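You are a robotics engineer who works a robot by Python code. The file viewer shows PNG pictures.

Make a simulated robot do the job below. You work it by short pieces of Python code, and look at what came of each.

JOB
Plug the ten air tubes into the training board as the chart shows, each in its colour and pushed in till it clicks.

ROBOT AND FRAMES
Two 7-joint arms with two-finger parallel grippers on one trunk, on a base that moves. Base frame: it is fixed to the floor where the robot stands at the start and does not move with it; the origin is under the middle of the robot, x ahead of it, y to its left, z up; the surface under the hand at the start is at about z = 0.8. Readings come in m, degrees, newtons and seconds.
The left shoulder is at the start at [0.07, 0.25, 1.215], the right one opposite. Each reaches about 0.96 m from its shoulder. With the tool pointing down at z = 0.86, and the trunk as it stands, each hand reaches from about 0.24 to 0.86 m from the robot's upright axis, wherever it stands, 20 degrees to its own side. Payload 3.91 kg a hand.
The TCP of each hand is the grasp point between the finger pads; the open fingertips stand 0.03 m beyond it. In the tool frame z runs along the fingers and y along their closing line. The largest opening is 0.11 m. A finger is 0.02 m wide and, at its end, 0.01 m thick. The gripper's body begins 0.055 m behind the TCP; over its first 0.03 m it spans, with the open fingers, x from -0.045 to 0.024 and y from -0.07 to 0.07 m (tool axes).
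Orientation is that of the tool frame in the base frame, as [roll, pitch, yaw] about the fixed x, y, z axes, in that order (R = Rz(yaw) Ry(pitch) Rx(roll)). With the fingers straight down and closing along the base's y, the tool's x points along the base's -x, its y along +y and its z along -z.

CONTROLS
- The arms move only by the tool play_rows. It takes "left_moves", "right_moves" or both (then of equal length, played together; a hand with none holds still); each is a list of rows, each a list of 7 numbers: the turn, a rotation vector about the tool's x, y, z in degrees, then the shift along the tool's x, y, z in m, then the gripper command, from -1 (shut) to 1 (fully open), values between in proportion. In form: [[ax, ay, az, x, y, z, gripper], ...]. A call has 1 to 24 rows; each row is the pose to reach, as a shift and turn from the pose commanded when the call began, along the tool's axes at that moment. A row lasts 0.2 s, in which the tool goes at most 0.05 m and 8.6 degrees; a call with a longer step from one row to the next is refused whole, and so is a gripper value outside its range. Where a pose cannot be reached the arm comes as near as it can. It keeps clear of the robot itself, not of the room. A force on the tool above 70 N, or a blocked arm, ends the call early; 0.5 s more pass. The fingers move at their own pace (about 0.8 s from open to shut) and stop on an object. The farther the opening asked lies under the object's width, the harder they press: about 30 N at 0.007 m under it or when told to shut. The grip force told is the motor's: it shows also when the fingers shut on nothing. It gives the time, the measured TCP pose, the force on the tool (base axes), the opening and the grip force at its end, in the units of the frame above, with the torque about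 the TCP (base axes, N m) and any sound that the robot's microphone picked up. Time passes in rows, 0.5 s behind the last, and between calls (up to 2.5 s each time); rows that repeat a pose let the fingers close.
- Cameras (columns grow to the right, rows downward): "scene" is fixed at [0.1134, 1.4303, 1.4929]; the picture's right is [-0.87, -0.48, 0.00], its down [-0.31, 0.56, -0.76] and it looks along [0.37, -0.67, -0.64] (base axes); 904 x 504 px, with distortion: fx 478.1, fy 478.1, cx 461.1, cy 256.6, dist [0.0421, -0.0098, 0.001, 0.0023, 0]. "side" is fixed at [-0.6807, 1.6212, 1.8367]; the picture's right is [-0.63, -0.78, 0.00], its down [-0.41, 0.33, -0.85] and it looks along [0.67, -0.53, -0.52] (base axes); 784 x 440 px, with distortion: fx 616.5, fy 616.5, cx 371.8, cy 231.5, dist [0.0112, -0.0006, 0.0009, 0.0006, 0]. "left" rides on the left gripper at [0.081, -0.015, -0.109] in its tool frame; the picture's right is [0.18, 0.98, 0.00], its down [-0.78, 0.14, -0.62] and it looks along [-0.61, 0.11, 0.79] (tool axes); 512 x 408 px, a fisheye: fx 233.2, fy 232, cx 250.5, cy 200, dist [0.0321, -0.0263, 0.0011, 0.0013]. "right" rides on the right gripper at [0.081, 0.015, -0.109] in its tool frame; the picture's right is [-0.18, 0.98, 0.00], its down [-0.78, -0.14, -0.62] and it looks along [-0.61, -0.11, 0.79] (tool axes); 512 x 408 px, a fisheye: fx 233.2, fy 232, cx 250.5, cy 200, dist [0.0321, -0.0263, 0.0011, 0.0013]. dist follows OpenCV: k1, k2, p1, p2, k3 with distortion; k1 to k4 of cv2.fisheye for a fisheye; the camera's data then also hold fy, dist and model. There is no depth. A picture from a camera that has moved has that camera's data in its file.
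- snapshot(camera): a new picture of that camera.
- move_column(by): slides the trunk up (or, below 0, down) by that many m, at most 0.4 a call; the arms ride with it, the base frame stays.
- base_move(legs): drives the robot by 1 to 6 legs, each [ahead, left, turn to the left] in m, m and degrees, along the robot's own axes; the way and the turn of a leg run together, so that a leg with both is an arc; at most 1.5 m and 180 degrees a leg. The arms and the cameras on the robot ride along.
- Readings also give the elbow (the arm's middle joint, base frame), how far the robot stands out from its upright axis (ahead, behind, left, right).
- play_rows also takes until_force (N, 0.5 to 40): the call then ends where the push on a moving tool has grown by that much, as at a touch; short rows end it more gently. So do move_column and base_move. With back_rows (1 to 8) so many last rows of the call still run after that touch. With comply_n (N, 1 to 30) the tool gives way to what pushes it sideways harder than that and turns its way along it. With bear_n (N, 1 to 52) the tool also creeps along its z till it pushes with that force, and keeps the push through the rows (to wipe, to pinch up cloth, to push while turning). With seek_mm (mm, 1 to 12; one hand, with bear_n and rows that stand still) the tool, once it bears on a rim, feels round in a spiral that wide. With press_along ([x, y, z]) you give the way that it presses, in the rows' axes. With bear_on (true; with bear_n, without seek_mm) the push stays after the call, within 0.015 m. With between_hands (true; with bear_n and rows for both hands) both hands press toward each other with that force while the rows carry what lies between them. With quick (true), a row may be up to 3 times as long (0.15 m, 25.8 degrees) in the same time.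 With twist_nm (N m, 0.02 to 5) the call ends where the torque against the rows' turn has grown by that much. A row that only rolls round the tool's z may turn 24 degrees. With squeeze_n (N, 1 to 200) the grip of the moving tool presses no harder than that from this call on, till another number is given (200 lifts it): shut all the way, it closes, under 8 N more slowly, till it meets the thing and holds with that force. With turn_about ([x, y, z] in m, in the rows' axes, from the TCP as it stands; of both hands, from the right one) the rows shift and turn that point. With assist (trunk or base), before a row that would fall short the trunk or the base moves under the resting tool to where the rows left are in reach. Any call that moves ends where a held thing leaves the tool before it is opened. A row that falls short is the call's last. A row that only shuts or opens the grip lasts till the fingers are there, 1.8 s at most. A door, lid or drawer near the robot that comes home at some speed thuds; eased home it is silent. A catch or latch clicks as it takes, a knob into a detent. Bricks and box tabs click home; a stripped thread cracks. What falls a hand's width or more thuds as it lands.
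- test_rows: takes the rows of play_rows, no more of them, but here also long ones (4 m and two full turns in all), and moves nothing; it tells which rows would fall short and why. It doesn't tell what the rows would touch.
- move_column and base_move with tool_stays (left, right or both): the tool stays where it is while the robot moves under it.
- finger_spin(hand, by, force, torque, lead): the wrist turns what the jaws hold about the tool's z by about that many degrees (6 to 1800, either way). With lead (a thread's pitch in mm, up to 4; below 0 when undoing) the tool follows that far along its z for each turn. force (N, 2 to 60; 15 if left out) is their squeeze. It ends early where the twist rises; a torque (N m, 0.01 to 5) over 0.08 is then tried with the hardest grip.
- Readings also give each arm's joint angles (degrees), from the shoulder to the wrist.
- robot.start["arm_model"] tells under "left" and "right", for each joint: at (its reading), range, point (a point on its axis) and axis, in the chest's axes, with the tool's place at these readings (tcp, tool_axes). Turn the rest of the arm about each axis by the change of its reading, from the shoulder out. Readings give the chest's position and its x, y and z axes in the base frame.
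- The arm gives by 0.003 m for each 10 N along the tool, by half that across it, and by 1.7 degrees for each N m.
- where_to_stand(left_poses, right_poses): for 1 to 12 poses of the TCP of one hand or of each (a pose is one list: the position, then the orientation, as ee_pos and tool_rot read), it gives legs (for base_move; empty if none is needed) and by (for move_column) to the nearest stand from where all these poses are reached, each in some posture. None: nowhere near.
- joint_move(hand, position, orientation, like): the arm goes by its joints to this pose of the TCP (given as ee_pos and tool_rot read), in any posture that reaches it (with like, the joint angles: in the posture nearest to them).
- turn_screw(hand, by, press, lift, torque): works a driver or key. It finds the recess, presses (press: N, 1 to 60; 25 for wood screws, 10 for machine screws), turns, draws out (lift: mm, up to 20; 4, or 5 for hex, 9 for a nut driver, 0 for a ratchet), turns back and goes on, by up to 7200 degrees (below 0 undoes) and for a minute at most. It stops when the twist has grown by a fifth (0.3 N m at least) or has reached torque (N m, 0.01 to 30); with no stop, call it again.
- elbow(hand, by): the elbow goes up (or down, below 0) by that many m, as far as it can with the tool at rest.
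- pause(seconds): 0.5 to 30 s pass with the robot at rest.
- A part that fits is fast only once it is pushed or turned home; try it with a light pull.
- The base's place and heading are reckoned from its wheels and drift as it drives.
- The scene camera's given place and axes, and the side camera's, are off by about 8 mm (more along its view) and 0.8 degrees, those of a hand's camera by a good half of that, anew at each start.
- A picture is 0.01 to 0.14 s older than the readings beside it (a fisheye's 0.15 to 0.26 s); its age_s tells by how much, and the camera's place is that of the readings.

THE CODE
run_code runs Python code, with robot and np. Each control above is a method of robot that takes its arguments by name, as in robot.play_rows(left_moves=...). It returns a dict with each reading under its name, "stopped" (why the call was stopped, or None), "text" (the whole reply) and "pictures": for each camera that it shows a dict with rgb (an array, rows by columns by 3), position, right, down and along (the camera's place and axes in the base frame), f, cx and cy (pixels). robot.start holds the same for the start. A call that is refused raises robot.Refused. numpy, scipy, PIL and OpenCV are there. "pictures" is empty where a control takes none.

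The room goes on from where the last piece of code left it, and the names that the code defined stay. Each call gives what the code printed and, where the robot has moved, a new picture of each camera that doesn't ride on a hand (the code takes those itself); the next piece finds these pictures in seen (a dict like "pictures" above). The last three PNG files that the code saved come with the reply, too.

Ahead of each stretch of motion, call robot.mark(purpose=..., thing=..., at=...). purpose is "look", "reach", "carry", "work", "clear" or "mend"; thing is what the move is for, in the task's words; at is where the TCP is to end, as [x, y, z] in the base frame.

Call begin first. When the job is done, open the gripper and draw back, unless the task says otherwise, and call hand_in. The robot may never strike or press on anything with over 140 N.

Request:
begin()

```text
The code runs in /workdir/runs/start0.
time: 0.0
left_ee_pos: [0.4105, 0.4725, 1.1497]
left_tool_rot: [-180.0, -0.1, -179.9]
left_ft_force: [0.8, 0.0, 0.3]
left_moment: [0.02, 0.01, 0.01]
left_opening: 0.11
left_finger_force: 0.2
left_joint angles: [4.9, 99.7, 9.9, 119.8, 105.7, -97.7, 31.3]
left_elbow: [0.0839, 0.6426, 1.2858]
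right_ee_pos: [0.5357, 0.0513, 1.1656]
right_tool_rot: [-179.9, -0.1, -180.0]
right_ft_force: [0.0, 0.2, -0.5]
right_moment: [-0.02, -0.03, 0.01]
right_opening: 0.1101
right_finger_force: 0.1
right_joint angles: [95.3, 10.1, -75.1, 91.3, -84.4, 105.6, -97.4]
right_elbow: [0.4666, -0.2995, 1.2539]
trunk travel left (down, up): [-0.65, 0.29]
robot x, y, heading: [-0.0027, -0.0004, 0.0]
stands out: [0.579, 0.29, 0.724, 0.368]
chest position: [0.0045, 0.0032, 1.2147]
chest axes: [[1.0, 0.0, -0.0033], [0.0, 1.0, -0.0019], [0.0033, 0.0019, 1.0]]
at 0 s; pictures: scene, side
```

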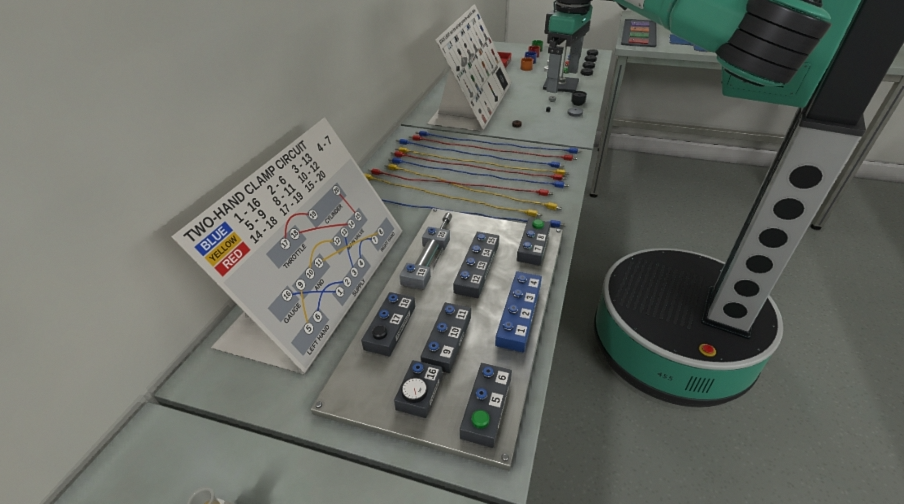

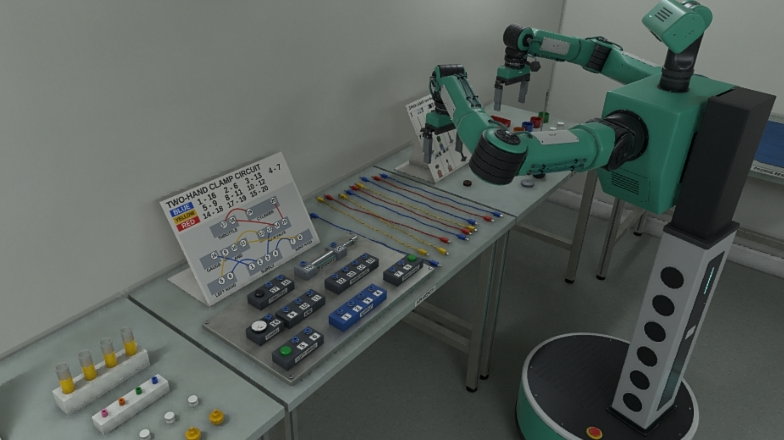

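```python
from PIL import Image
import cv2, os, json
print(robot.start.keys())
print(robot.start['pictures'].keys())
print(robot.start['arm_model'])
P={}
for c in ['scene','side','left','right']:
    r=robot.snapshot(camera=c)
    P[c]=r['pictures'][c]
    print(c,{k:v for k,v in P[c].items() if k!='rgb'})
def save(im,name,s=1,box=None):
    if isinstance(im,dict): im=im['rgb']
    I=Image.fromarray(im)
    if box: I=I.crop(box)
    if s!=1: I=I.resize((int(I.width*s),int(I.height*s)),Image.LANCZOS)
    I.save(name)
save(P['scene'],'a.png',4,(160,100,420,390))
save(P['left'],'l.png',2)
save(P['right'],'r.png',2)
```

```text
dict_keys(['stopped', 'text', 'time', 'left_ee_pos', 'left_tool_rot', 'left_ft_force', 'left_moment', 'left_opening', 'left_finger_force', 'left_joint angles', 'left_elbow', 'right_ee_pos', 'right_tool_rot', 'right_ft_force', 'right_moment', 'right_opening', 'right_finger_force', 'right_joint angles', 'right_elbow', 'trunk travel left (down, up)', 'robot x, y, heading', 'stands out', 'chest position', 'chest axes', 'pictures', 'arm_model'])
dict_keys(['scene', 'right', 'left', 'side'])
{'left': {'at': [4.86, 99.68, 9.85, 119.83, 105.72, -97.67, 31.33], 'range': [[-66.0, 170.0], [-23.0, 147.0], [-147.0, 147.0], [2.0, 144.0], [-164.0, 164.0], [-115.0, 115.0], [-172.0, 172.0]], 'point': [[0.066, 0.1721, 0.0009], [0.066, 0.2477, 0.001], [0.0643, 0.366, 0.0213], [0.0794, 0.6413, 0.0739], [0.189, 0.5971, 0.0955], [0.4018, 0.4674, 0.1299], [0.4021, 0.4675, 0.0749]], 'axis': [[0.0, -1.0, -0.0019], [0.9961, -0.0002, 0.0879], [0.0148, -0.9854, -0.1694], [0.2558, 0.1675, -0.9521], [-0.8459, 0.5155, -0.1366], [-0.5198, -0.8543, -0.0054], [-0.0055, -0.003, 1.0]], 'slides': [False, False, False, False, False, False, False], 'tcp': [0.4028, 0.4679, -0.0601], 'tool_axes':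 [[-1.0, -0.0002, -0.0055], [-0.0003, 1.0, 0.003], [0.0055, 0.003, -1.0]]}, 'right': {'at': [95.25, 10.1, -75.09, 91.32, -84.39, 105.59, -97.35], 'range': [[-66.0, 170.0], [-23.0, 147.0], [-147.0, 147.0], [2.0, 144.0], [-164.0, 164.0], [-115.0, 115.0], [-172.0, 172.0]], 'point': [[0.066, -0.1767, 0.0002], [0.066, -0.2523, 0.0001], [0.1836, -0.2734, 0.0112], [0.4609, -0.3035, 0.0428], [0.495, -0.1935, 0.0769], [0.5256, 0.0466, 0.1453], [0.5259, 0.0468, 0.0903]], 'axis': [[0.0, -1.0, -0.0019], [0.0948, 0.0019, -0.9955], [0.9801, -0.1756, 0.093], [-0.1365, -0.2552, 0.9572], [0.1217, 0.9546, 0.2718], [-0.9918, 0.1279, -0.0052], [0.0055, 0.0025, -1.0]], 'slides': [False, False, False, False, False, False, False], 'tcp': [0.5267, 0.0471, -0.0447], 'tool_axes': [[-1.0, -0.0001, -0.0055], [-0.0001, 1.0, 0.0025], [0.0055, 0.0025, -1.0]]}}
scene {'position': array([0.1134, 1.4303, 1.4929]), 'right': array([-0.8746, -0.4848,  0.    ]), 'down': array([-0.3124,  0.5635, -0.7648]), 'along': array([ 0.3708, -0.6689, -0.6443]), 'f': 478.1, 'cx': 461.1, 'cy': 256.6, 'fy': 478.1, 'dist': array([ 0.0421, -0.0098,  0.001 ,  0.0023,  0.    ]), 'model': 'radial', 'age_s': 0.097}
side {'position': array([-0.6807,  1.6212,  1.8367]), 'right': array([-0.6254, -0.7803,  0.    ]), 'down': array([-0.4082,  0.3272, -0.8523]), 'along': array([ 0.665 , -0.533 , -0.5231]), 'f': 616.5, 'cx': 371.8, 'cy': 231.5, 'fy': 616.5, 'dist': array([ 0.0112, -0.0006,  0.0009,  0.0006,  0.    ]), 'model': 'radial', 'age_s': 0.099}
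left {'position': array([0.3299, 0.4574, 1.2592]), 'right': array([-1.777e-01,  9.841e-01, -7.000e-04]), 'down': array([0.7755, 0.1405, 0.6156]), 'along': array([ 0.6058,  0.1089, -0.7882]), 'f': 233.2, 'cx': 250.5, 'cy': 200.0, 'fy': 232.0, 'dist': array([ 0.0321, -0.0263,  0.0011,  0.0013]), 'model': 'fisheye', 'age_s': 0.22}
right {'position': array([0.4548, 0.0656, 1.2743]), 'right': array([ 0.1789,  0.9839, -0.0024]), 'down': array([ 0.7758, -0.1396,  0.6153]), 'along': array([ 0.6051, -0.1118, -0.7883]), 'f': 233.2, 'cx': 250.5, 'cy': 200.0, 'fy': 232.0, 'dist': array([ 0.0321, -0.0263,  0.0011,  0.0013]), 'model': 'fisheye', 'age_s': 0.2}
at 0 s; pictures: a.png, l.png, r.png
```

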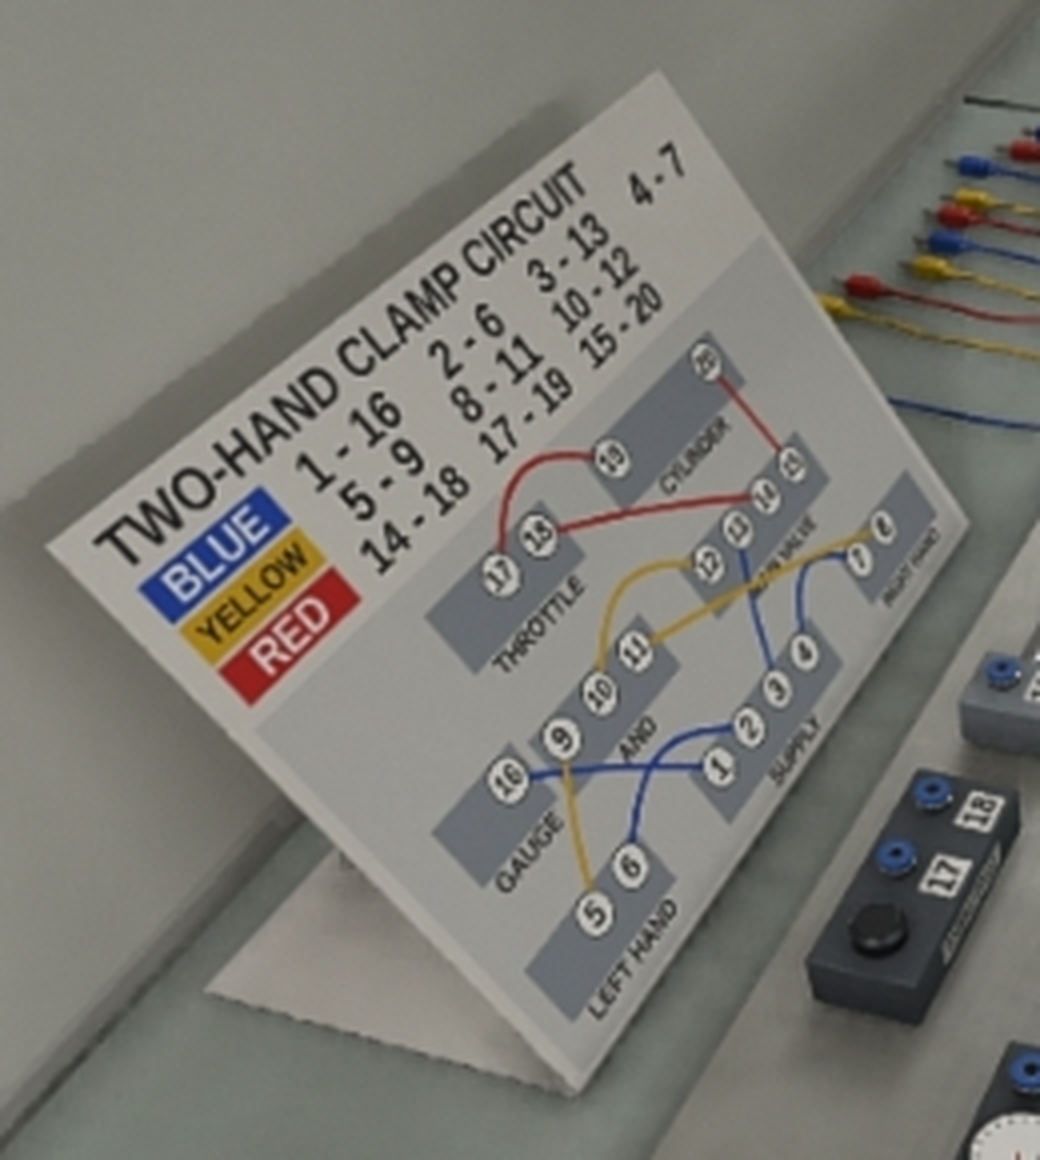

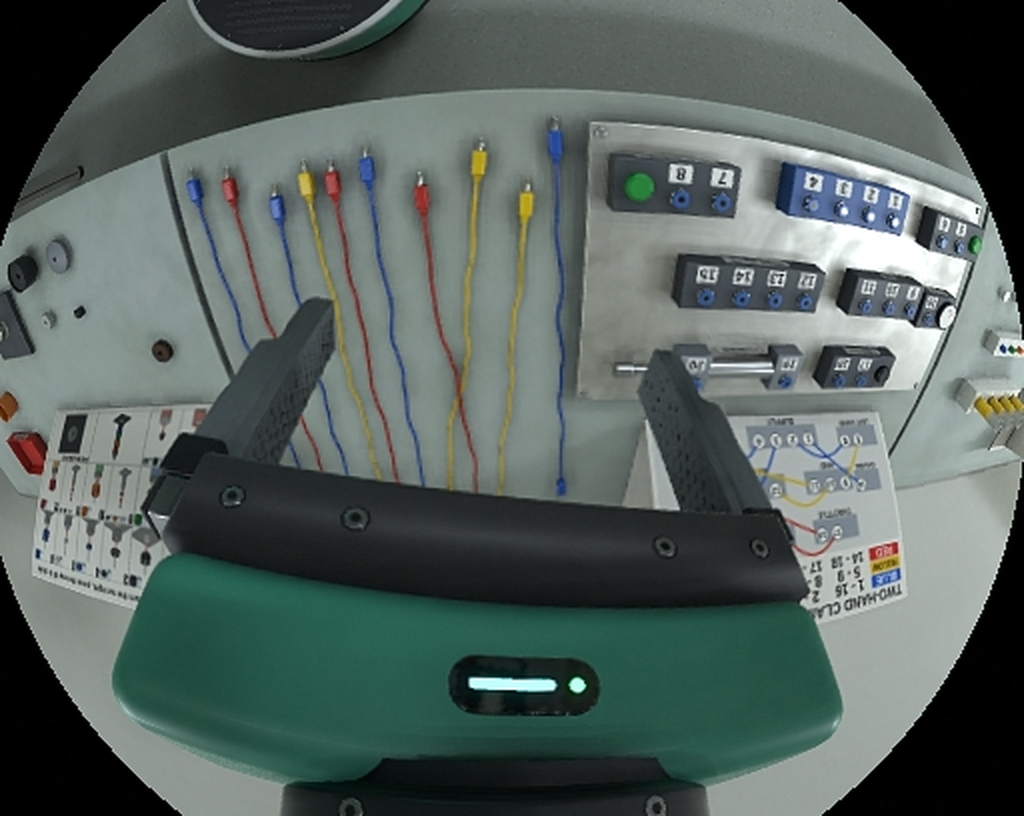

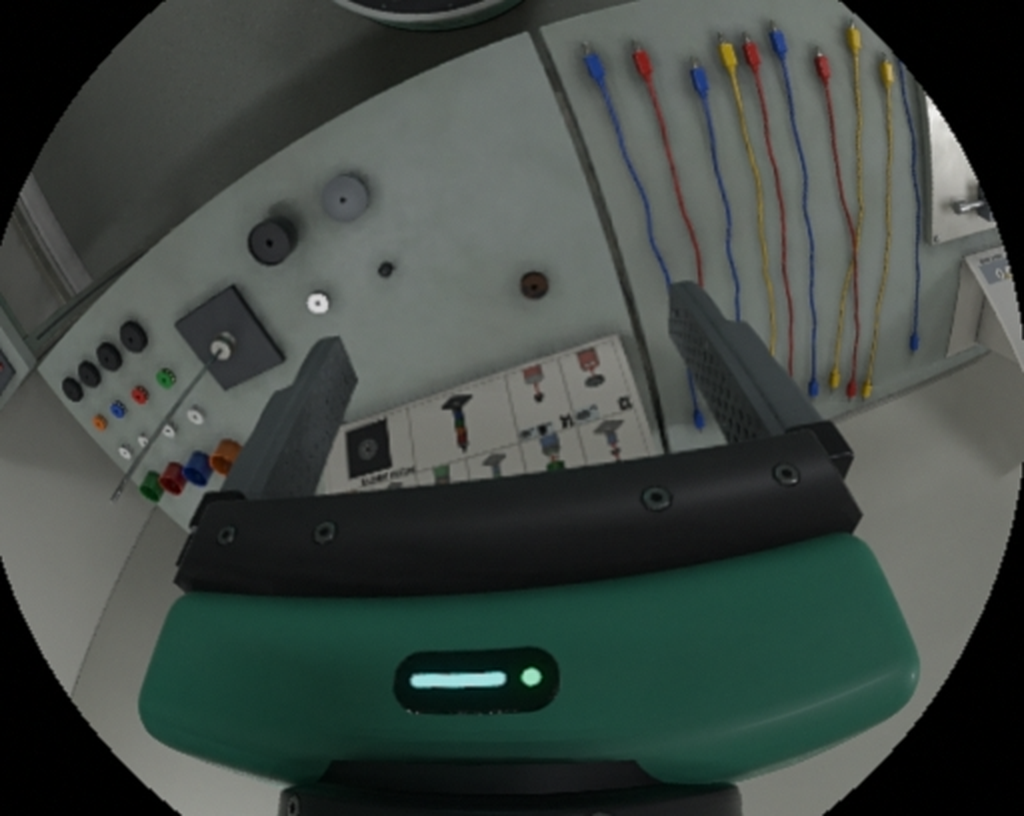

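```python
save(P['left'],'a.png',6,(80,45,300,135))
save(P['left'],'b.png',5,(280,50,510,215))
save(P['scene'],'c.png',5,(355,115,600,245))
```

```text
at 0 s; pictures: a.png, b.png, c.png
```

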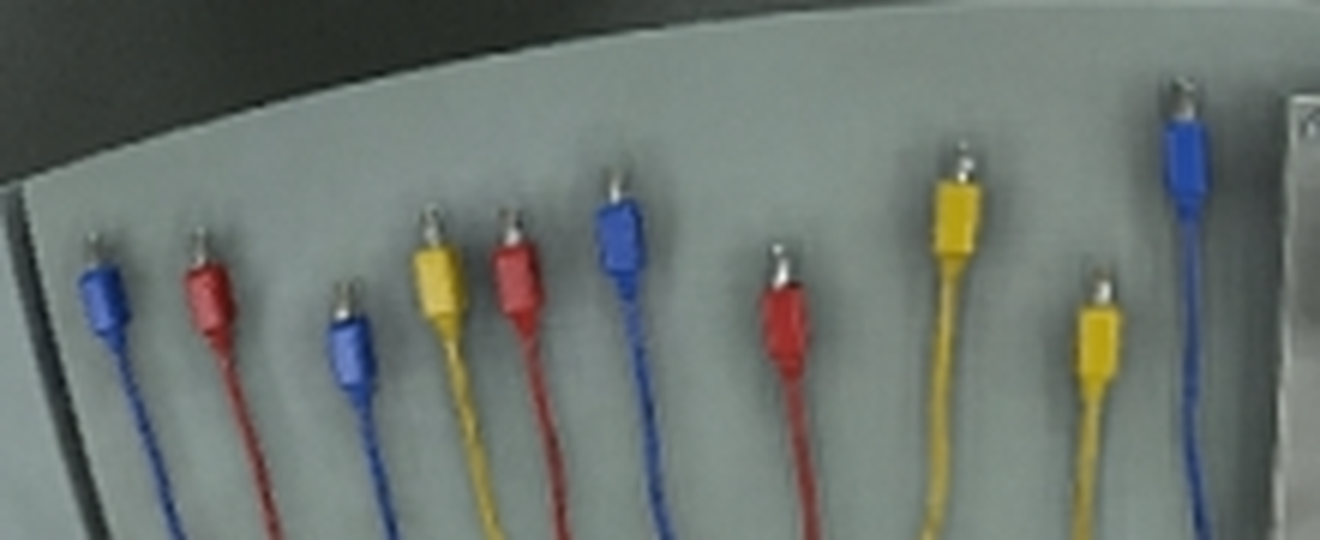

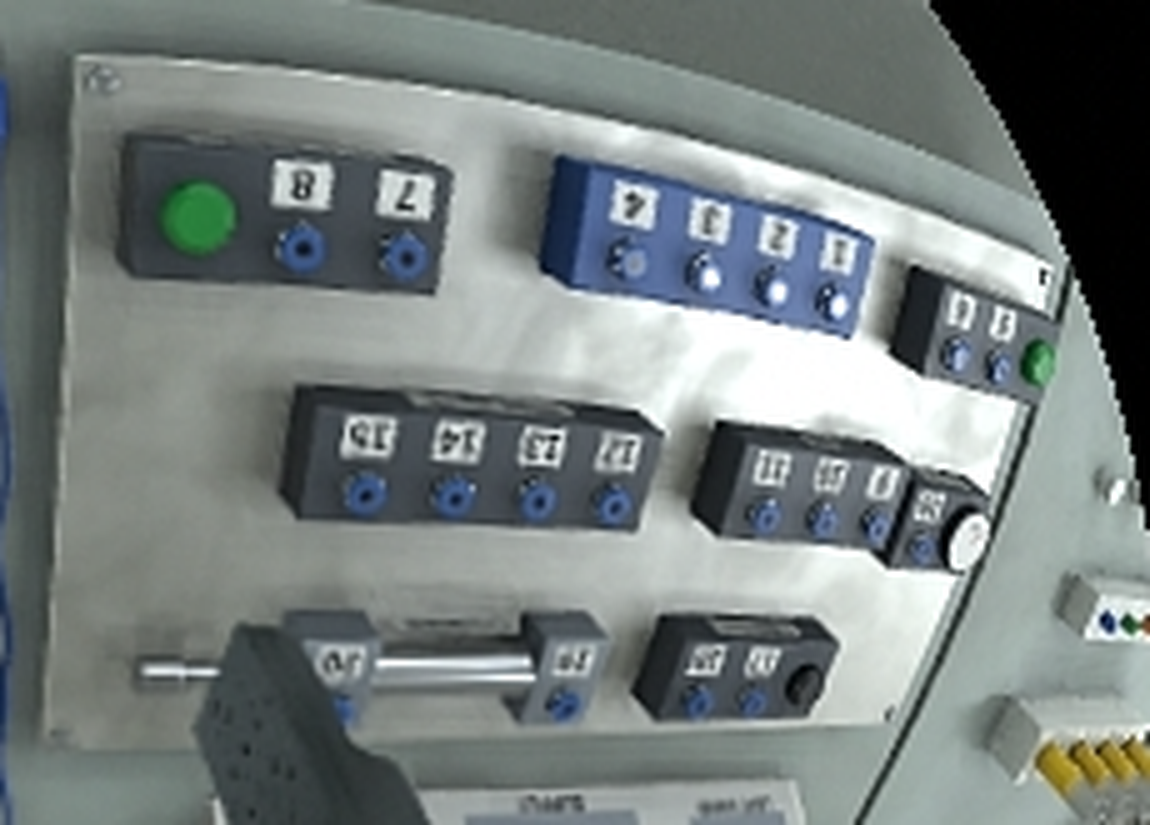

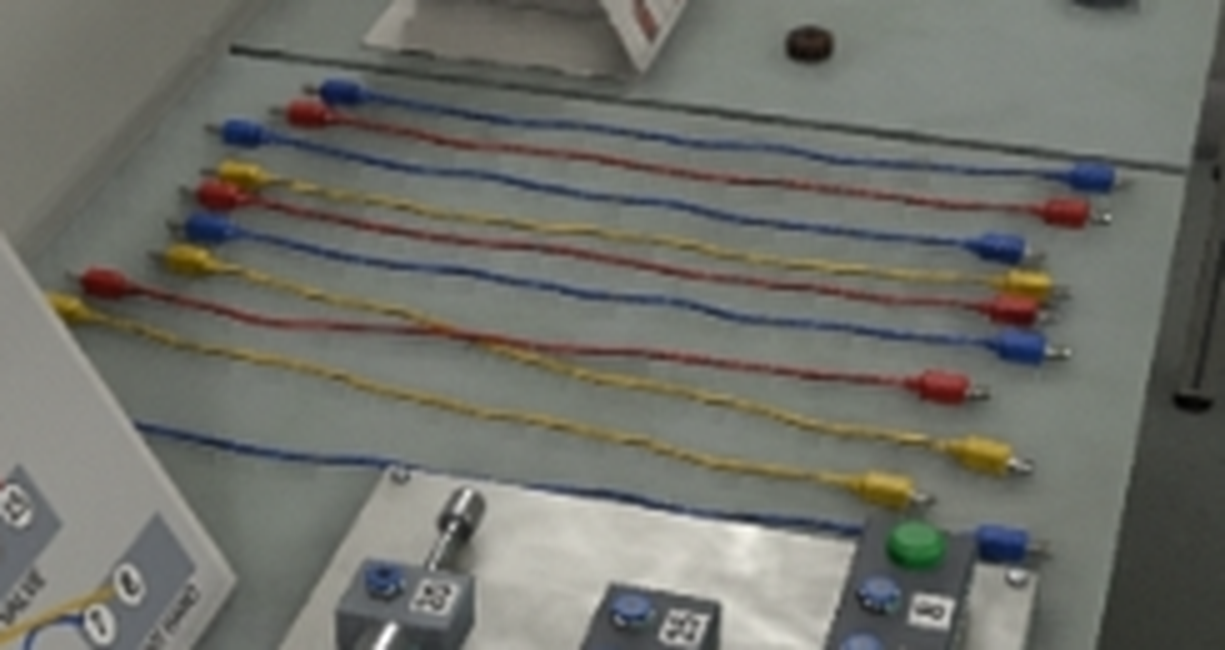

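```python
save(P['scene'],'a.png',4,(300,195,580,475))
save(P['side'],'b.png',4,(190,155,520,395))
save(P['right'],'c.png',5,(280,0,490,225))
```

```text
at 0 s; pictures: a.png, b.png, c.png
```

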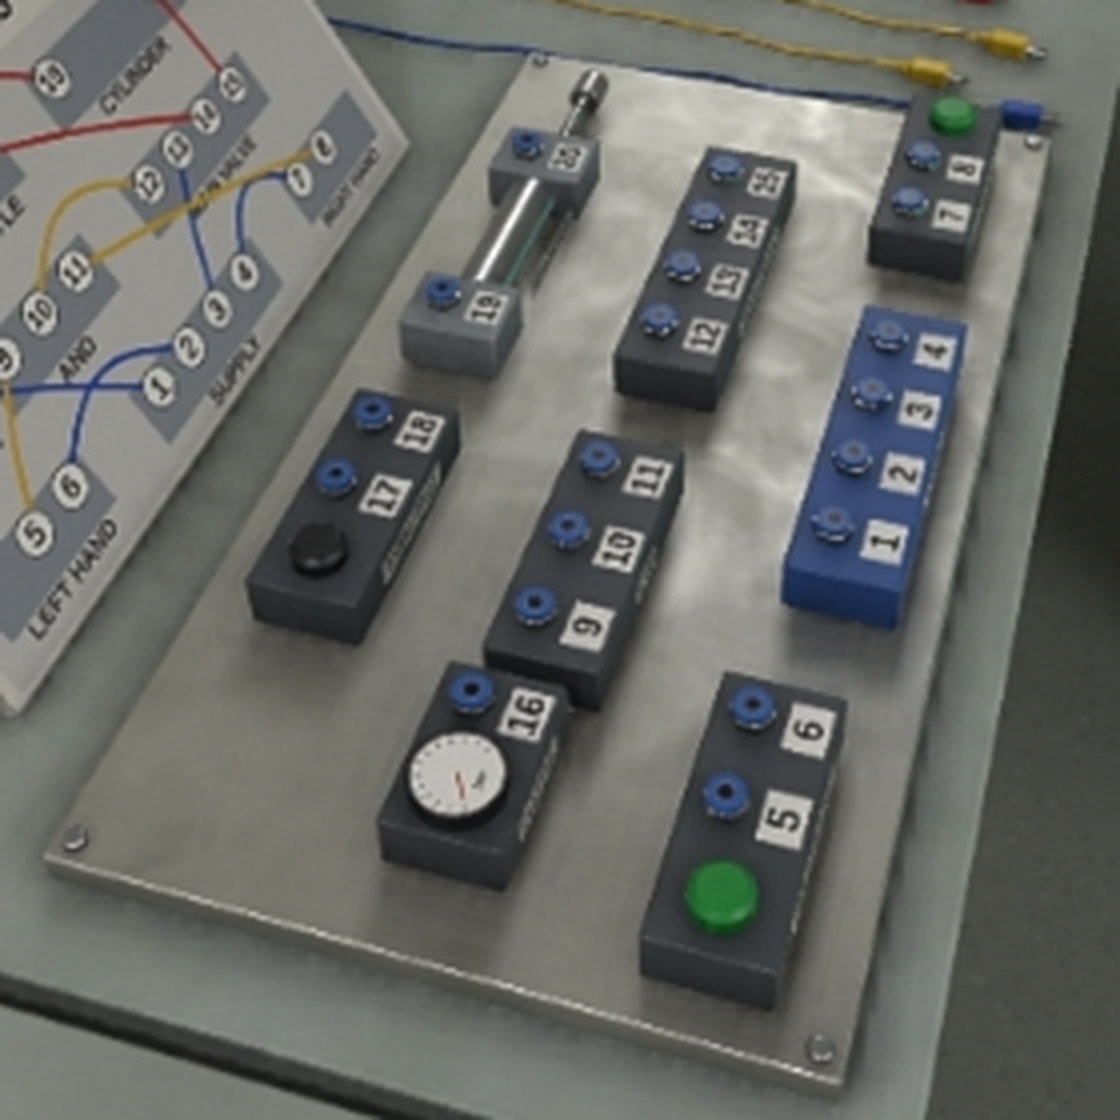

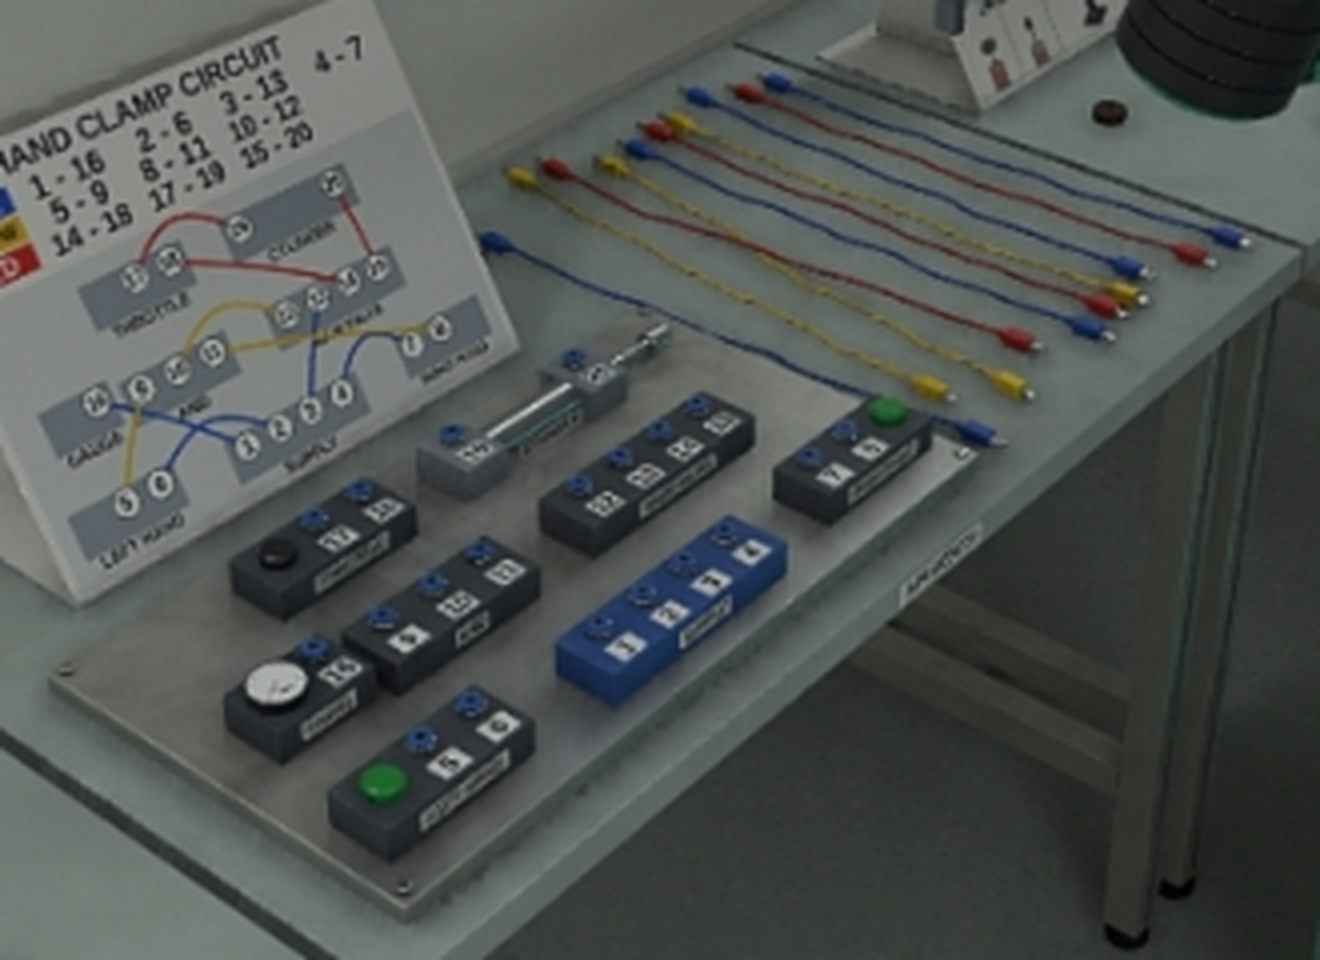

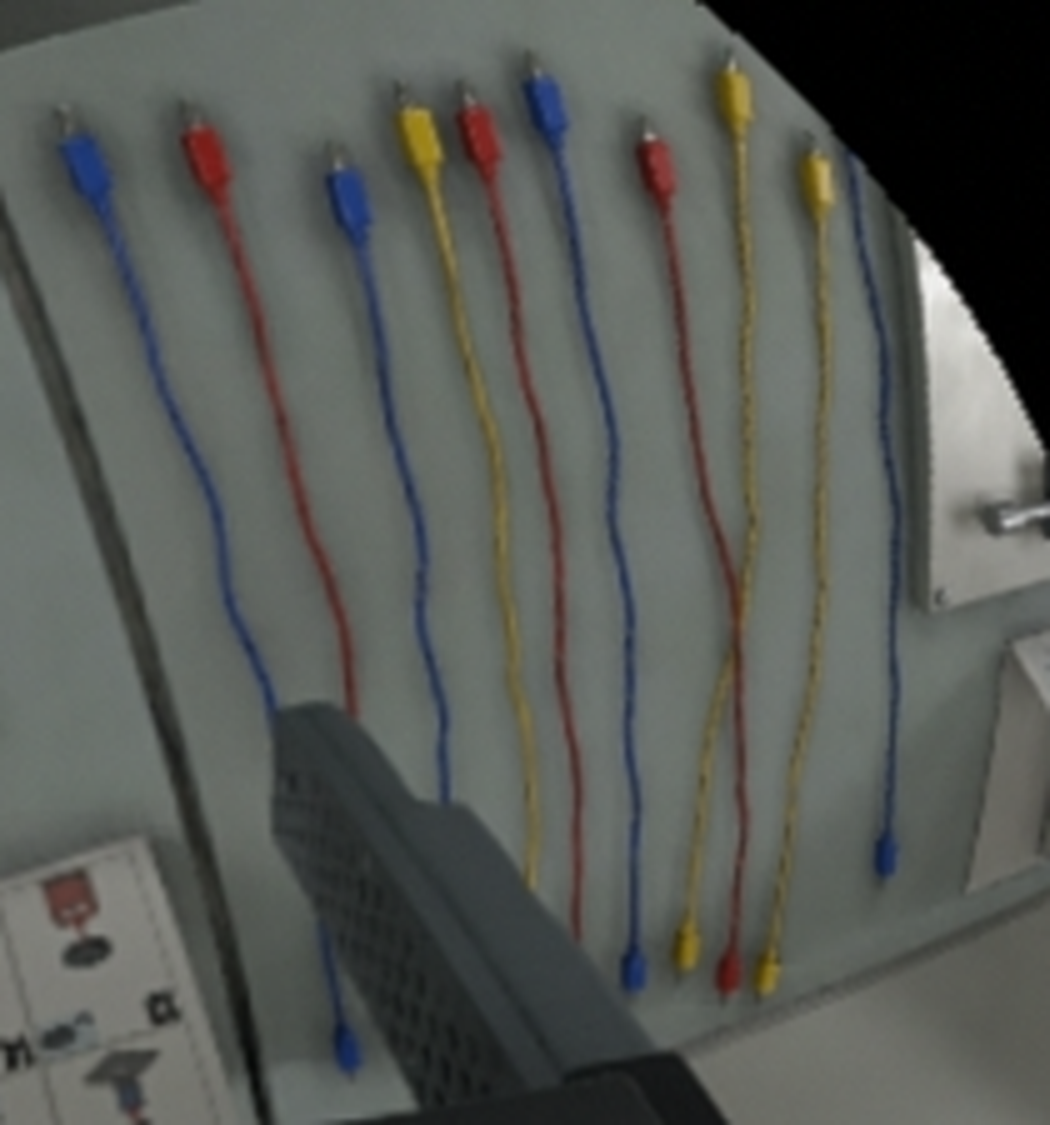

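```python
from scipy.spatial.transform import Rotation as Rot
from scipy.optimize import least_squares
np.set_printoptions(precision=4,suppress=True,linewidth=160)
def camR(p):
    R=np.array([p['right'],p['down'],p['along']]).T
    U,S,Vt=np.linalg.svd(R); return U@Vt
def Kof(p): return np.array([[p['f'],0,p['cx']],[0,p['fy'],p['cy']],[0,0,1.]])
def proj_cam(p,Xc):
    Xc=np.atleast_2d(Xc)
    d=p['dist']
    if p['model']=='fisheye':
        r=np.hypot(Xc[:,0],Xc[:,1]); th=np.arctan2(r,Xc[:,2])
        td=th*(1+d[0]*th**2+d[1]*th**4+d[2]*th**6+d[3]*th**8)
        s=td/np.maximum(r,1e-12)
        x=Xc[:,0]*s;y=Xc[:,1]*s
    else:
        a=Xc[:,0]/Xc[:,2];b=Xc[:,1]/Xc[:,2];r2=a*a+b*b
        k=1+d[0]*r2+d[1]*r2**2+d[4]*r2**3
        x=a*k+2*d[2]*a*b+d[3]*(r2+2*a*a); y=b*k+d[2]*(r2+2*b*b)+2*d[3]*a*b
    return np.stack([p['f']*x+p['cx'],p['fy']*y+p['cy']],1)
def proj(p,X):
    X=np.atleast_2d(X)
    return proj_cam(p,(X-p['position'])@camR(p))
def ray_cam(p,uv):
    uv=np.atleast_2d(np.array(uv,float))
    if p['model']=='fisheye':
        x=(uv[:,0]-p['cx'])/p['f'];y=(uv[:,1]-p['cy'])/p['fy'];td=np.hypot(x,y);th=td.copy();d=p['dist']
        for i in range(15):
            fv=th*(1+d[0]*th**2+d[1]*th**4+d[2]*th**6+d[3]*th**8)-td
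            th-=fv/(1+3*d[0]*th**2+5*d[1]*th**4+7*d[2]*th**6+9*d[3]*th**8)
        s=np.sin(th)/np.maximum(td,1e-12)
        return np.stack([x*s,y*s,np.cos(th)],1)
    n=cv2.undistortPoints(uv.reshape(-1,1,2),Kof(p),p['dist']).reshape(-1,2)
    v=np.c_[n,np.ones(len(n))]
    return v/np.linalg.norm(v,axis=1,keepdims=True)
def ray(p,uv): return ray_cam(p,uv)@camR(p).T
def onz(p,uv,z):
    d=ray(p,uv); t=(z-p['position'][2])/d[:,2]
    return p['position']+d*t[:,None]
def tri(obs):
    A=np.zeros((3,3));b=np.zeros(3)
    for p,uv in obs:
        d=ray(p,uv)[0];M=np.eye(3)-np.outer(d,d);A+=M;b+=M@p['position']
    X=np.linalg.solve(A,b)
    return X,[np.round(proj(p,X)[0]-uv,1) for p,uv in obs]
def un(pt,s,box): return np.array([(pt[0])/s+box[0]-0.5,(pt[1])/s+box[1]-0.5])
sc={1:(832,520),2:(852,454),3:(871,391),4:(888,334),5:(725,794),6:(751,705),7:(909,199),8:(923,154),9:(535,604),10:(567,527),11:(598,457),12:(659,318),13:(682,264),14:(705,213),15:(724,166),16:(471,690),17:(336,475),18:(372,410),19:(442,290),20:(526,143)}
sd={1:(598,626),2:(642,594),3:(683,561),4:(724,529),5:(421,737),6:(470,700),7:(809,456),8:(846,428),9:(382,616),10:(432,583),11:(481,550),12:(578,484),13:(620,456),14:(659,429),15:(698,403),16:(313,647),17:(313,517),18:(360,490),19:(451,433),20:(573,358)}
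lf={1:(836,303),2:(775,290),3:(708,277),4:(632,263),5:(1001,368),6:(959,357),7:(405,259),8:(302,250),9:(880,527),10:(826,522),11:(767,517),12:(614,504),13:(538,501),14:(455,498),15:(366,495),16:(925,550),17:(755,703),18:(699,704),19:(565,706)}
OBS0={}
ports0={}
for k in range(1,21):
    o=[(P['scene'],un(sc[k],4,(300,195))),(P['side'],un(sd[k],4,(190,155)))]
    if k in lf:o.append((P['left'],un(lf[k],5,(280,50))))
    OBS0[k]=o
    X,e=tri(o);ports0[k]=X;print(k,X,e)
```

```text
1 [0.3222 0.9034 0.8493] [array([-5.1,  5.9]), array([ 6.4, -1.8]), array([1.8, 2.4])]
2 [0.3312 0.8622 0.8495] [array([-4.9,  5.5]), array([ 6.1, -1.9]), array([1.9, 2.3])]
3 [0.3404 0.8211 0.8508] [array([-4.9,  5.1]), array([ 6.1, -1.7]), array([2.2, 2.4])]
4 [0.3495 0.7796 0.8512] [array([-4.7,  4.3]), array([ 5.9, -1.4]), array([2.4, 2.6])]
5 [0.3007 1.0496 0.8495] [array([-6. ,  6.1]), array([ 6.8, -1. ]), array([1.4, 2.2])]
6 [0.3101 1.0084 0.8502] [array([-5.8,  5.8]), array([ 6.7, -1.1]), array([1.5, 2.3])]
7 [0.3813 0.6787 0.8517] [array([-4.3,  4.4]), array([ 5.5, -2.1]), array([2.7, 2.2])]
8 [0.3902 0.6373 0.8522] [array([-4. ,  3.8]), array([ 5.3, -1.8]), array([2.8, 2.3])]
9 [0.4124 1.0074 0.8507] [array([-5.6,  5.7]), array([ 6.4, -1. ]), array([1.3, 2.2])]
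10 [0.4224 0.9638 0.8504] [array([-5.2,  5.5]), array([ 6.1, -1.2]), array([1.4, 2.2])]
11 [0.4319 0.92   0.8506] [array([-4.9,  4.9]), array([ 5.8, -1.1]), array([1.5, 2.2])]
12 [0.4528 0.8246 0.8504] [array([-4.8,  4.9]), array([ 6. , -1.3]), array([1.9, 2.6])]
13 [0.4619 0.7829 0.851 ] [array([-4.4,  4.5]), array([ 5.7, -1.4]), array([2. , 2.4])]
14 [0.4708 0.7414 0.8517] [array([-4.5,  4.4]), array([ 5.7, -1.5]), array([2.2, 2.4])]
15 [0.4799 0.7001 0.8519] [array([-4. ,  4.1]), array([ 5.3, -1.5]), array([2.2, 2.5])]
16 [0.4126 1.0573 0.8502] [array([-6.1,  5.9]), array([ 6.7, -0.8]), array([1.2, 2.1])]
17 [0.5312 0.9875 0.8502] [array([-5.8,  5.1]), array([ 6.2, -0.7]), array([1.2, 2.1])]
18 [0.5404 0.9457 0.8498] [array([-5.3,  5.2]), array([ 5.9, -1.1]), array([1.2, 2. ])]
19 [0.5598 0.8583 0.8494] [array([-5.1,  4.7]), array([ 5.9, -1.1]), array([1.5, 2.2])]
20 [0.5477 0.7762 0.8925] [array([-0.3,  4.5]), array([ 1. , -3.1])]
at 0 s; pictures: none, as the robot has not moved
```

```python
import time
print(os.cpu_count())
save(P['side'],'a.png',6,(400,10,600,200))
save(P['scene'],'b.png',8,(520,0,640,110))
print(robot.start['text'])
print([m for m in dir(robot) if not m.startswith('_')])
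```

```text
2
time: 0.0
left_ee_pos: [0.4105, 0.4725, 1.1497]
left_tool_rot: [-180.0, -0.1, -179.9]
left_ft_force: [0.8, 0.0, 0.3]
left_moment: [0.02, 0.01, 0.01]
left_opening: 0.11
left_finger_force: 0.2
left_joint angles: [4.9, 99.7, 9.9, 119.8, 105.7, -97.7, 31.3]
left_elbow: [0.0839, 0.6426, 1.2858]
right_ee_pos: [0.5357, 0.0513, 1.1656]
right_tool_rot: [-179.9, -0.1, -180.0]
right_ft_force: [0.0, 0.2, -0.5]
right_moment: [-0.02, -0.03, 0.01]
right_opening: 0.1101
right_finger_force: 0.1
right_joint angles: [95.3, 10.1, -75.1, 91.3, -84.4, 105.6, -97.4]
right_elbow: [0.4666, -0.2995, 1.2539]
trunk travel left (down, up): [-0.65, 0.29]
robot x, y, heading: [-0.0027, -0.0004, 0.0]
stands out: [0.579, 0.29, 0.724, 0.368]
chest position: [0.0045, 0.0032, 1.2147]
chest axes: [[1.0, 0.0, -0.0033], [0.0, 1.0, -0.0019], [0.0033, 0.0019, 1.0]]
['Refused', 'start']
at 0 s; pictures: a.png, b.png
```

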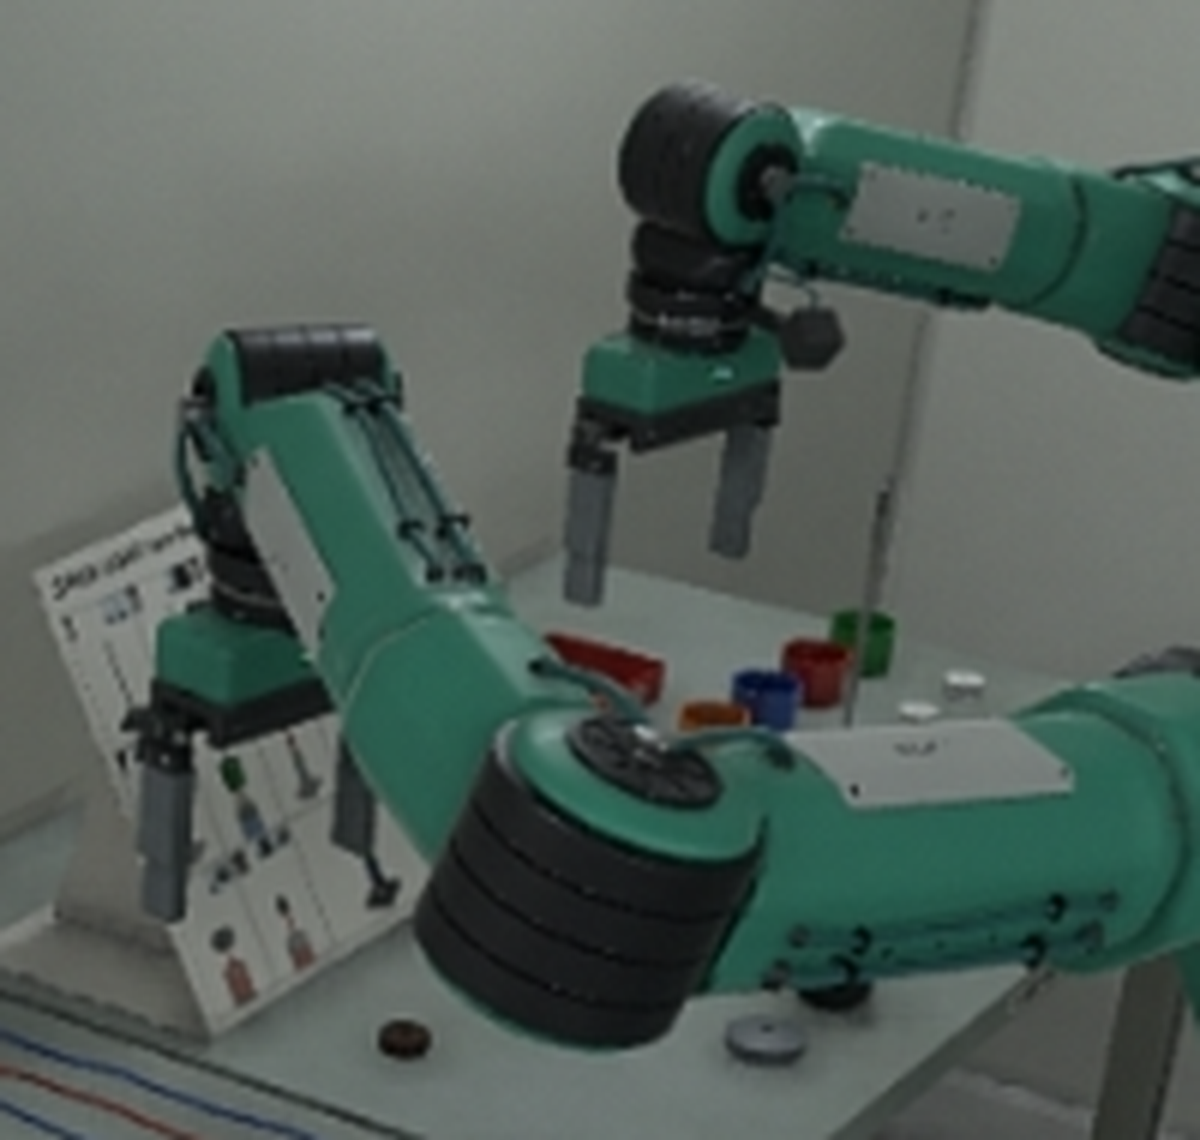

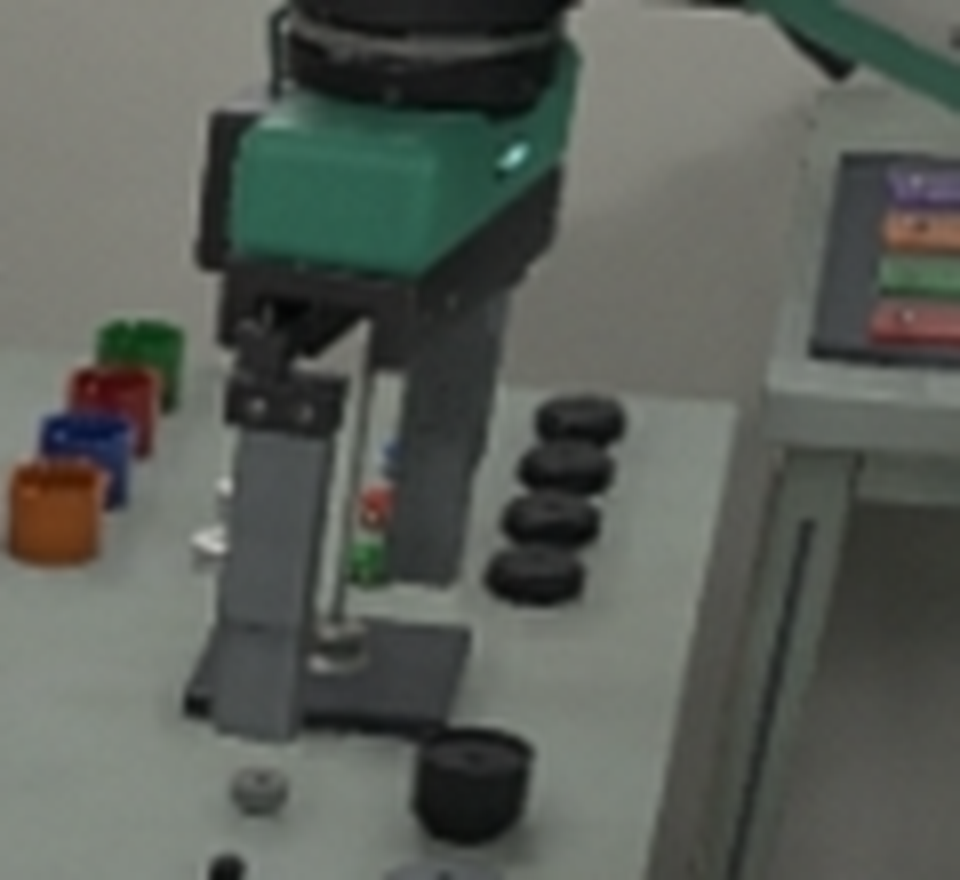

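```python
OB={}
for k in range(1,21):
    OB['p%d'%k]=[('scene',un(sc[k],4,(300,195))),('side',un(sd[k],4,(190,155)))]+([('left',un(lf[k],5,(280,50)))] if k in lf else [])
def add(prefix,cam,d,s,box):
    for k,v in d.items(): OB.setdefault(prefix+str(k),[]).append((cam,un(v,s,box)))
add('n','left',{1:(104,298),2:(211,298),3:(351,352),4:(437,281),5:(519,278),6:(619,236),7:(784,320),8:(958,220),9:(1099,343),10:(1187,160)},6,(80,45))
add('n','scene',{1:(1092,178),2:(1066,213),3:(1001,247),4:(1027,284),5:(1014,309),6:(1021,347),7:(944,386),8:(985,455),9:(886,489),10:(1002,543)},5,(355,115))
add('f','scene',{1:(341,93),2:(308,114),3:(242,133),4:(240,176),5:(218,195),6:(208,229),8:(186,261),7:(103,283),9:(58,308)},5,(355,115))
add('n','side',{1:(1228,236),2:(1189,254),3:(1129,266),4:(1126,293),5:(1103,303),6:(1087,327),7:(1016,340),8:(1008,383),9:(929,387),10:(978,433)},4,(190,155))
add('f','side',{1:(774,84),2:(745,92),3:(698,97),4:(678,123),5:(657,131),6:(633,149),8:(611,164),7:(554,168),9:(521,179),10:(494,242)},4,(190,155))
add('n','right',{1:(85,165),2:(206,155),3:(348,195),4:(420,138),5:(479,135),6:(545,101),7:(657,166),8:(735,95),9:(817,180)},5,(280,0))
add('f','right',{1:(347,1050),6:(633,972),8:(686,948),7:(729,974),9:(767,975),10:(886,858)},5,(280,0))
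add('f','left',{10:(562,487)},2,(0,0))
add('s','scene',{1:(540,60),2:(1034,139),3:(76,838),4:(821,1048)},4,(300,195))
add('s','side',{2:(963,453),3:(67,668),4:(405,886)},4,(190,155))
add('s','left',{2:(101,78),1:(62,736),3:(889,714),4:(1043,274)},5,(280,50))
add('s','right',{1:(940,597)},5,(280,0))
def corr(p,d):
    q=dict(p);R=camR(p)
    R2=R@Rot.from_rotvec(d[:3]).as_matrix()
    q['position']=p['position']+R@d[3:6]
    q['right'],q['down'],q['along']=R2[:,0],R2[:,1],R2[:,2]
    return q
cams=['scene','side','left','right'];names=list(OB)
X0=np.array([tri([(P[c],uv) for c,uv in OB[n]])[0] for n in names])
sig={'scene':[np.radians(.55)]*3+[.005,.005,.01],'side':[np.radians(.55)]*3+[.005,.005,.01],'left':[np.radians(.3)]*3+[.003]*3,'right':[np.radians(.3)]*3+[.003]*3}
def res(x):
    C={c:corr(P[c],x[6*i:6*i+6]) for i,c in enumerate(cams)}
    X=x[27:].reshape(-1,3);zs={'p':x[24],'n':x[25],'f':x[25],'s':x[26]}
    r=[x[6*i:6*i+6]/np.array(sig[c]) for i,c in enumerate(cams)]
    for c in cams:
        idx=[(j,uv) for j,n in enumerate(names) for cc,uv in OB[n] if cc==c]
        r.append(((proj(C[c],X[[j for j,_ in idx]])-np.array([uv for _,uv in idx]))/0.3).ravel())
    r.append(np.array([(X[j,2]-zs[n[0]])/0.0003 for j,n in enumerate(names)]))
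    return np.concatenate(r)
s=least_squares(res,np.r_[np.zeros(24),.85,.81,.81,X0.ravel()],loss='soft_l1',x_scale=0.01)
x=s.x;print(s.cost,x[24:27])
CC={c:x[6*i:6*i+6].copy() for i,c in enumerate(cams)}
for c in cams: print(c,np.degrees(CC[c][:3]),CC[c][3:])
W0={n:x[27:].reshape(-1,3)[j] for j,n in enumerate(names)}
d=W0['p1']-W0['p4']+W0['p12']-W0['p15']+W0['p9']-W0['p11']; ang=np.degrees(np.arctan2(d[1],d[0]))-90;print('board angle',ang, np.degrees(np.arctan2(*(W0['s4']-W0['s2'])[[1,0]]))-90)
U=np.array([np.cos(np.radians(ang)),np.sin(np.radians(ang)),0]);V=np.cross([0,0,1],U)
for n in names: print(n,W0[n],'uv',np.array([W0[n]@U,W0[n]@V]),np.round([np.linalg.norm(proj(corr(P[c],CC[c]),W0[n])[0]-uv) for c,uv in OB[n]],1))
print([round(np.linalg.norm(W0['n%d'%k]-W0['f%d'%k]),3) for k in range(1,11)])
```

```text
55.104238539295885 [0.8539 0.8114 0.8204]
scene [-0.1018  0.0043  0.3804] [-0.001   0.0054  0.0038]
side [ 0.0968  0.7632 -0.3467] [-0.0004 -0.001   0.0126]
left [0.0413 0.2864 0.3336] [ 0.0016 -0.0013 -0.0028]
right [-0.2583  0.2363 -0.1138] [-0.0011  0.0022  0.0009]
board angle 12.297676433606753 12.081818020346446
p1 [0.3165 0.8997 0.8537] uv [0.5009 0.8116] [0.1 0.7 0.3]
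p2 [0.3252 0.8589 0.8537] uv [0.5007 0.7699] [0.1 0.6 0.3]
p3 [0.3342 0.8178 0.8538] uv [0.5008 0.7279] [0.1 0.2 0.2]
p4 [0.3432 0.7765 0.8538] uv [0.5007 0.6855] [0.5 0.3 0.1]
p5 [0.2953 1.0455 0.8539] uv [0.5112 0.9586] [0.1 0.2 0.1]
p6 [0.3047 1.0042 0.8539] uv [0.5116 0.9163] [0.  0.2 0.1]
p7 [0.3747 0.6758 0.8538] uv [0.51   0.5805] [0.1 0.3 0.5]
p8 [0.3836 0.6348 0.8539] uv [0.51   0.5385] [0.4 0.5 0.3]
p9 [0.4064 1.0022 0.854 ] uv [0.6106 0.8926] [0.2 0.  0.4]
p10 [0.4161 0.959  0.8539] uv [0.6108 0.8484] [0.2 0.2 0.3]
p11 [0.4253 0.9158 0.8539] uv [0.6106 0.8042] [0.1 0.5 0.2]
p12 [0.4456 0.8206 0.8538] uv [0.6102 0.7068] [0.1 0.2 0.2]
p13 [0.4547 0.7791 0.8539] uv [0.6102 0.6644] [0.1 0.2 0.1]
p14 [0.4636 0.7377 0.854 ] uv [0.6101 0.622 ] [0.1 0.  0.2]
p15 [0.4727 0.6968 0.854 ] uv [0.6102 0.5801] [0.1 0.4 0.2]
p16 [0.4065 1.0518 0.854 ] uv [0.6212 0.9411] [0.1 0.2 0.3]
p17 [0.5235 0.9819 0.854 ] uv [0.7206 0.8479] [0.1 0.1 0.2]
p18 [0.5326 0.9404 0.8539] uv [0.7206 0.8054] [0.2 0.4 0.1]
p19 [0.5511 0.8537 0.8538] uv [0.7203 0.7167] [0.  0.3 0.2]
p20 [0.5774 0.7299 0.8538] uv [0.7196 0.5902] [0.2 0.3]
n1 [0.4455 0.1511 0.8114] uv [0.4674 0.0528] [0.2 0.  0.2 0.2]
n2 [0.445  0.1979 0.8114] uv [0.4769 0.0986] [0.  0.1 0.2 0.1]
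n3 [0.4627 0.2534 0.8115] uv [0.5061 0.149 ] [0.1 0.4 0.3 0.4]
n4 [0.4365 0.2856 0.8115] uv [0.4873 0.1861] [0.3 0.2 0.5 0.8]
n5 [0.4338 0.3139 0.8115] uv [0.4907 0.2143] [0.2 0.1 0.5 0.2]
n6 [0.4168 0.3473 0.8114] uv [0.4812 0.2506] [0.2 0.3 0.4 0.2]
n7 [0.4389 0.4035 0.8114] uv [0.5148 0.3008] [0.2 0.1 0.5 0.1]
n8 [0.3981 0.453  0.8114] uv [0.4855 0.3578] [0.1 0.1 0.4 0.2]
n9 [0.4304 0.5038 0.8114] uv [0.5278 0.4006] [0.1 0.2 0.6 0.2]
n10 [0.3652 0.5185 0.8113] uv [0.4673 0.4288] [0.4 0.3 0.2]
f1 [0.8973 0.2634 0.8113] uv [0.9328 0.0663] [0.2 0.5 0.1]
f2 [0.8996 0.298  0.8114] uv [0.9424 0.0995] [0.2 0.3]
f3 [0.9206 0.3383 0.8114] uv [0.9715 0.1345] [0.1 0.1]
f4 [0.8906 0.385  0.8114] uv [0.9522 0.1865] [0.1 0.1]
f5 [0.8891 0.4102 0.8114] uv [0.9561 0.2114] [0. 0.]
f6 [0.8725 0.4461 0.8114] uv [0.9475 0.25  ] [0.4 0.8 0.1]
f8 [0.8614 0.4822 0.8114] uv [0.9443 0.2877] [0.1 0.5 0.2]
f7 [0.8875 0.5247 0.8114] uv [0.9789 0.3236] [0.  0.2 0.1]
f9 [0.8926 0.5582 0.8114] uv [0.991  0.3553] [0.1 0.5 0.2]
f10 [0.8145 0.638  0.8114] uv [0.9317 0.4499] [0.1 0.2 0.3]
s1 [0.6383 0.6176 0.8204] uv [0.7552 0.4675] [0.2 0.3 0.2]
s2 [0.3447 0.5544 0.8204] uv [0.4549 0.4682] [1.1 0.3 0.2]
s3 [0.5211 1.1647 0.8204] uv [0.7573 1.027 ] [0.2 0.3 0.2]
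s4 [0.2275 1.1019 0.8203] uv [0.457  1.0282] [0.1 0.5 0.5]
[np.float64(0.466), np.float64(0.466), np.float64(0.466), np.float64(0.465), np.float64(0.465), np.float64(0.466), np.float64(0.465), np.float64(0.464), np.float64(0.465), np.float64(0.465)]
at 0 s; pictures: none, as the robot has not moved
```

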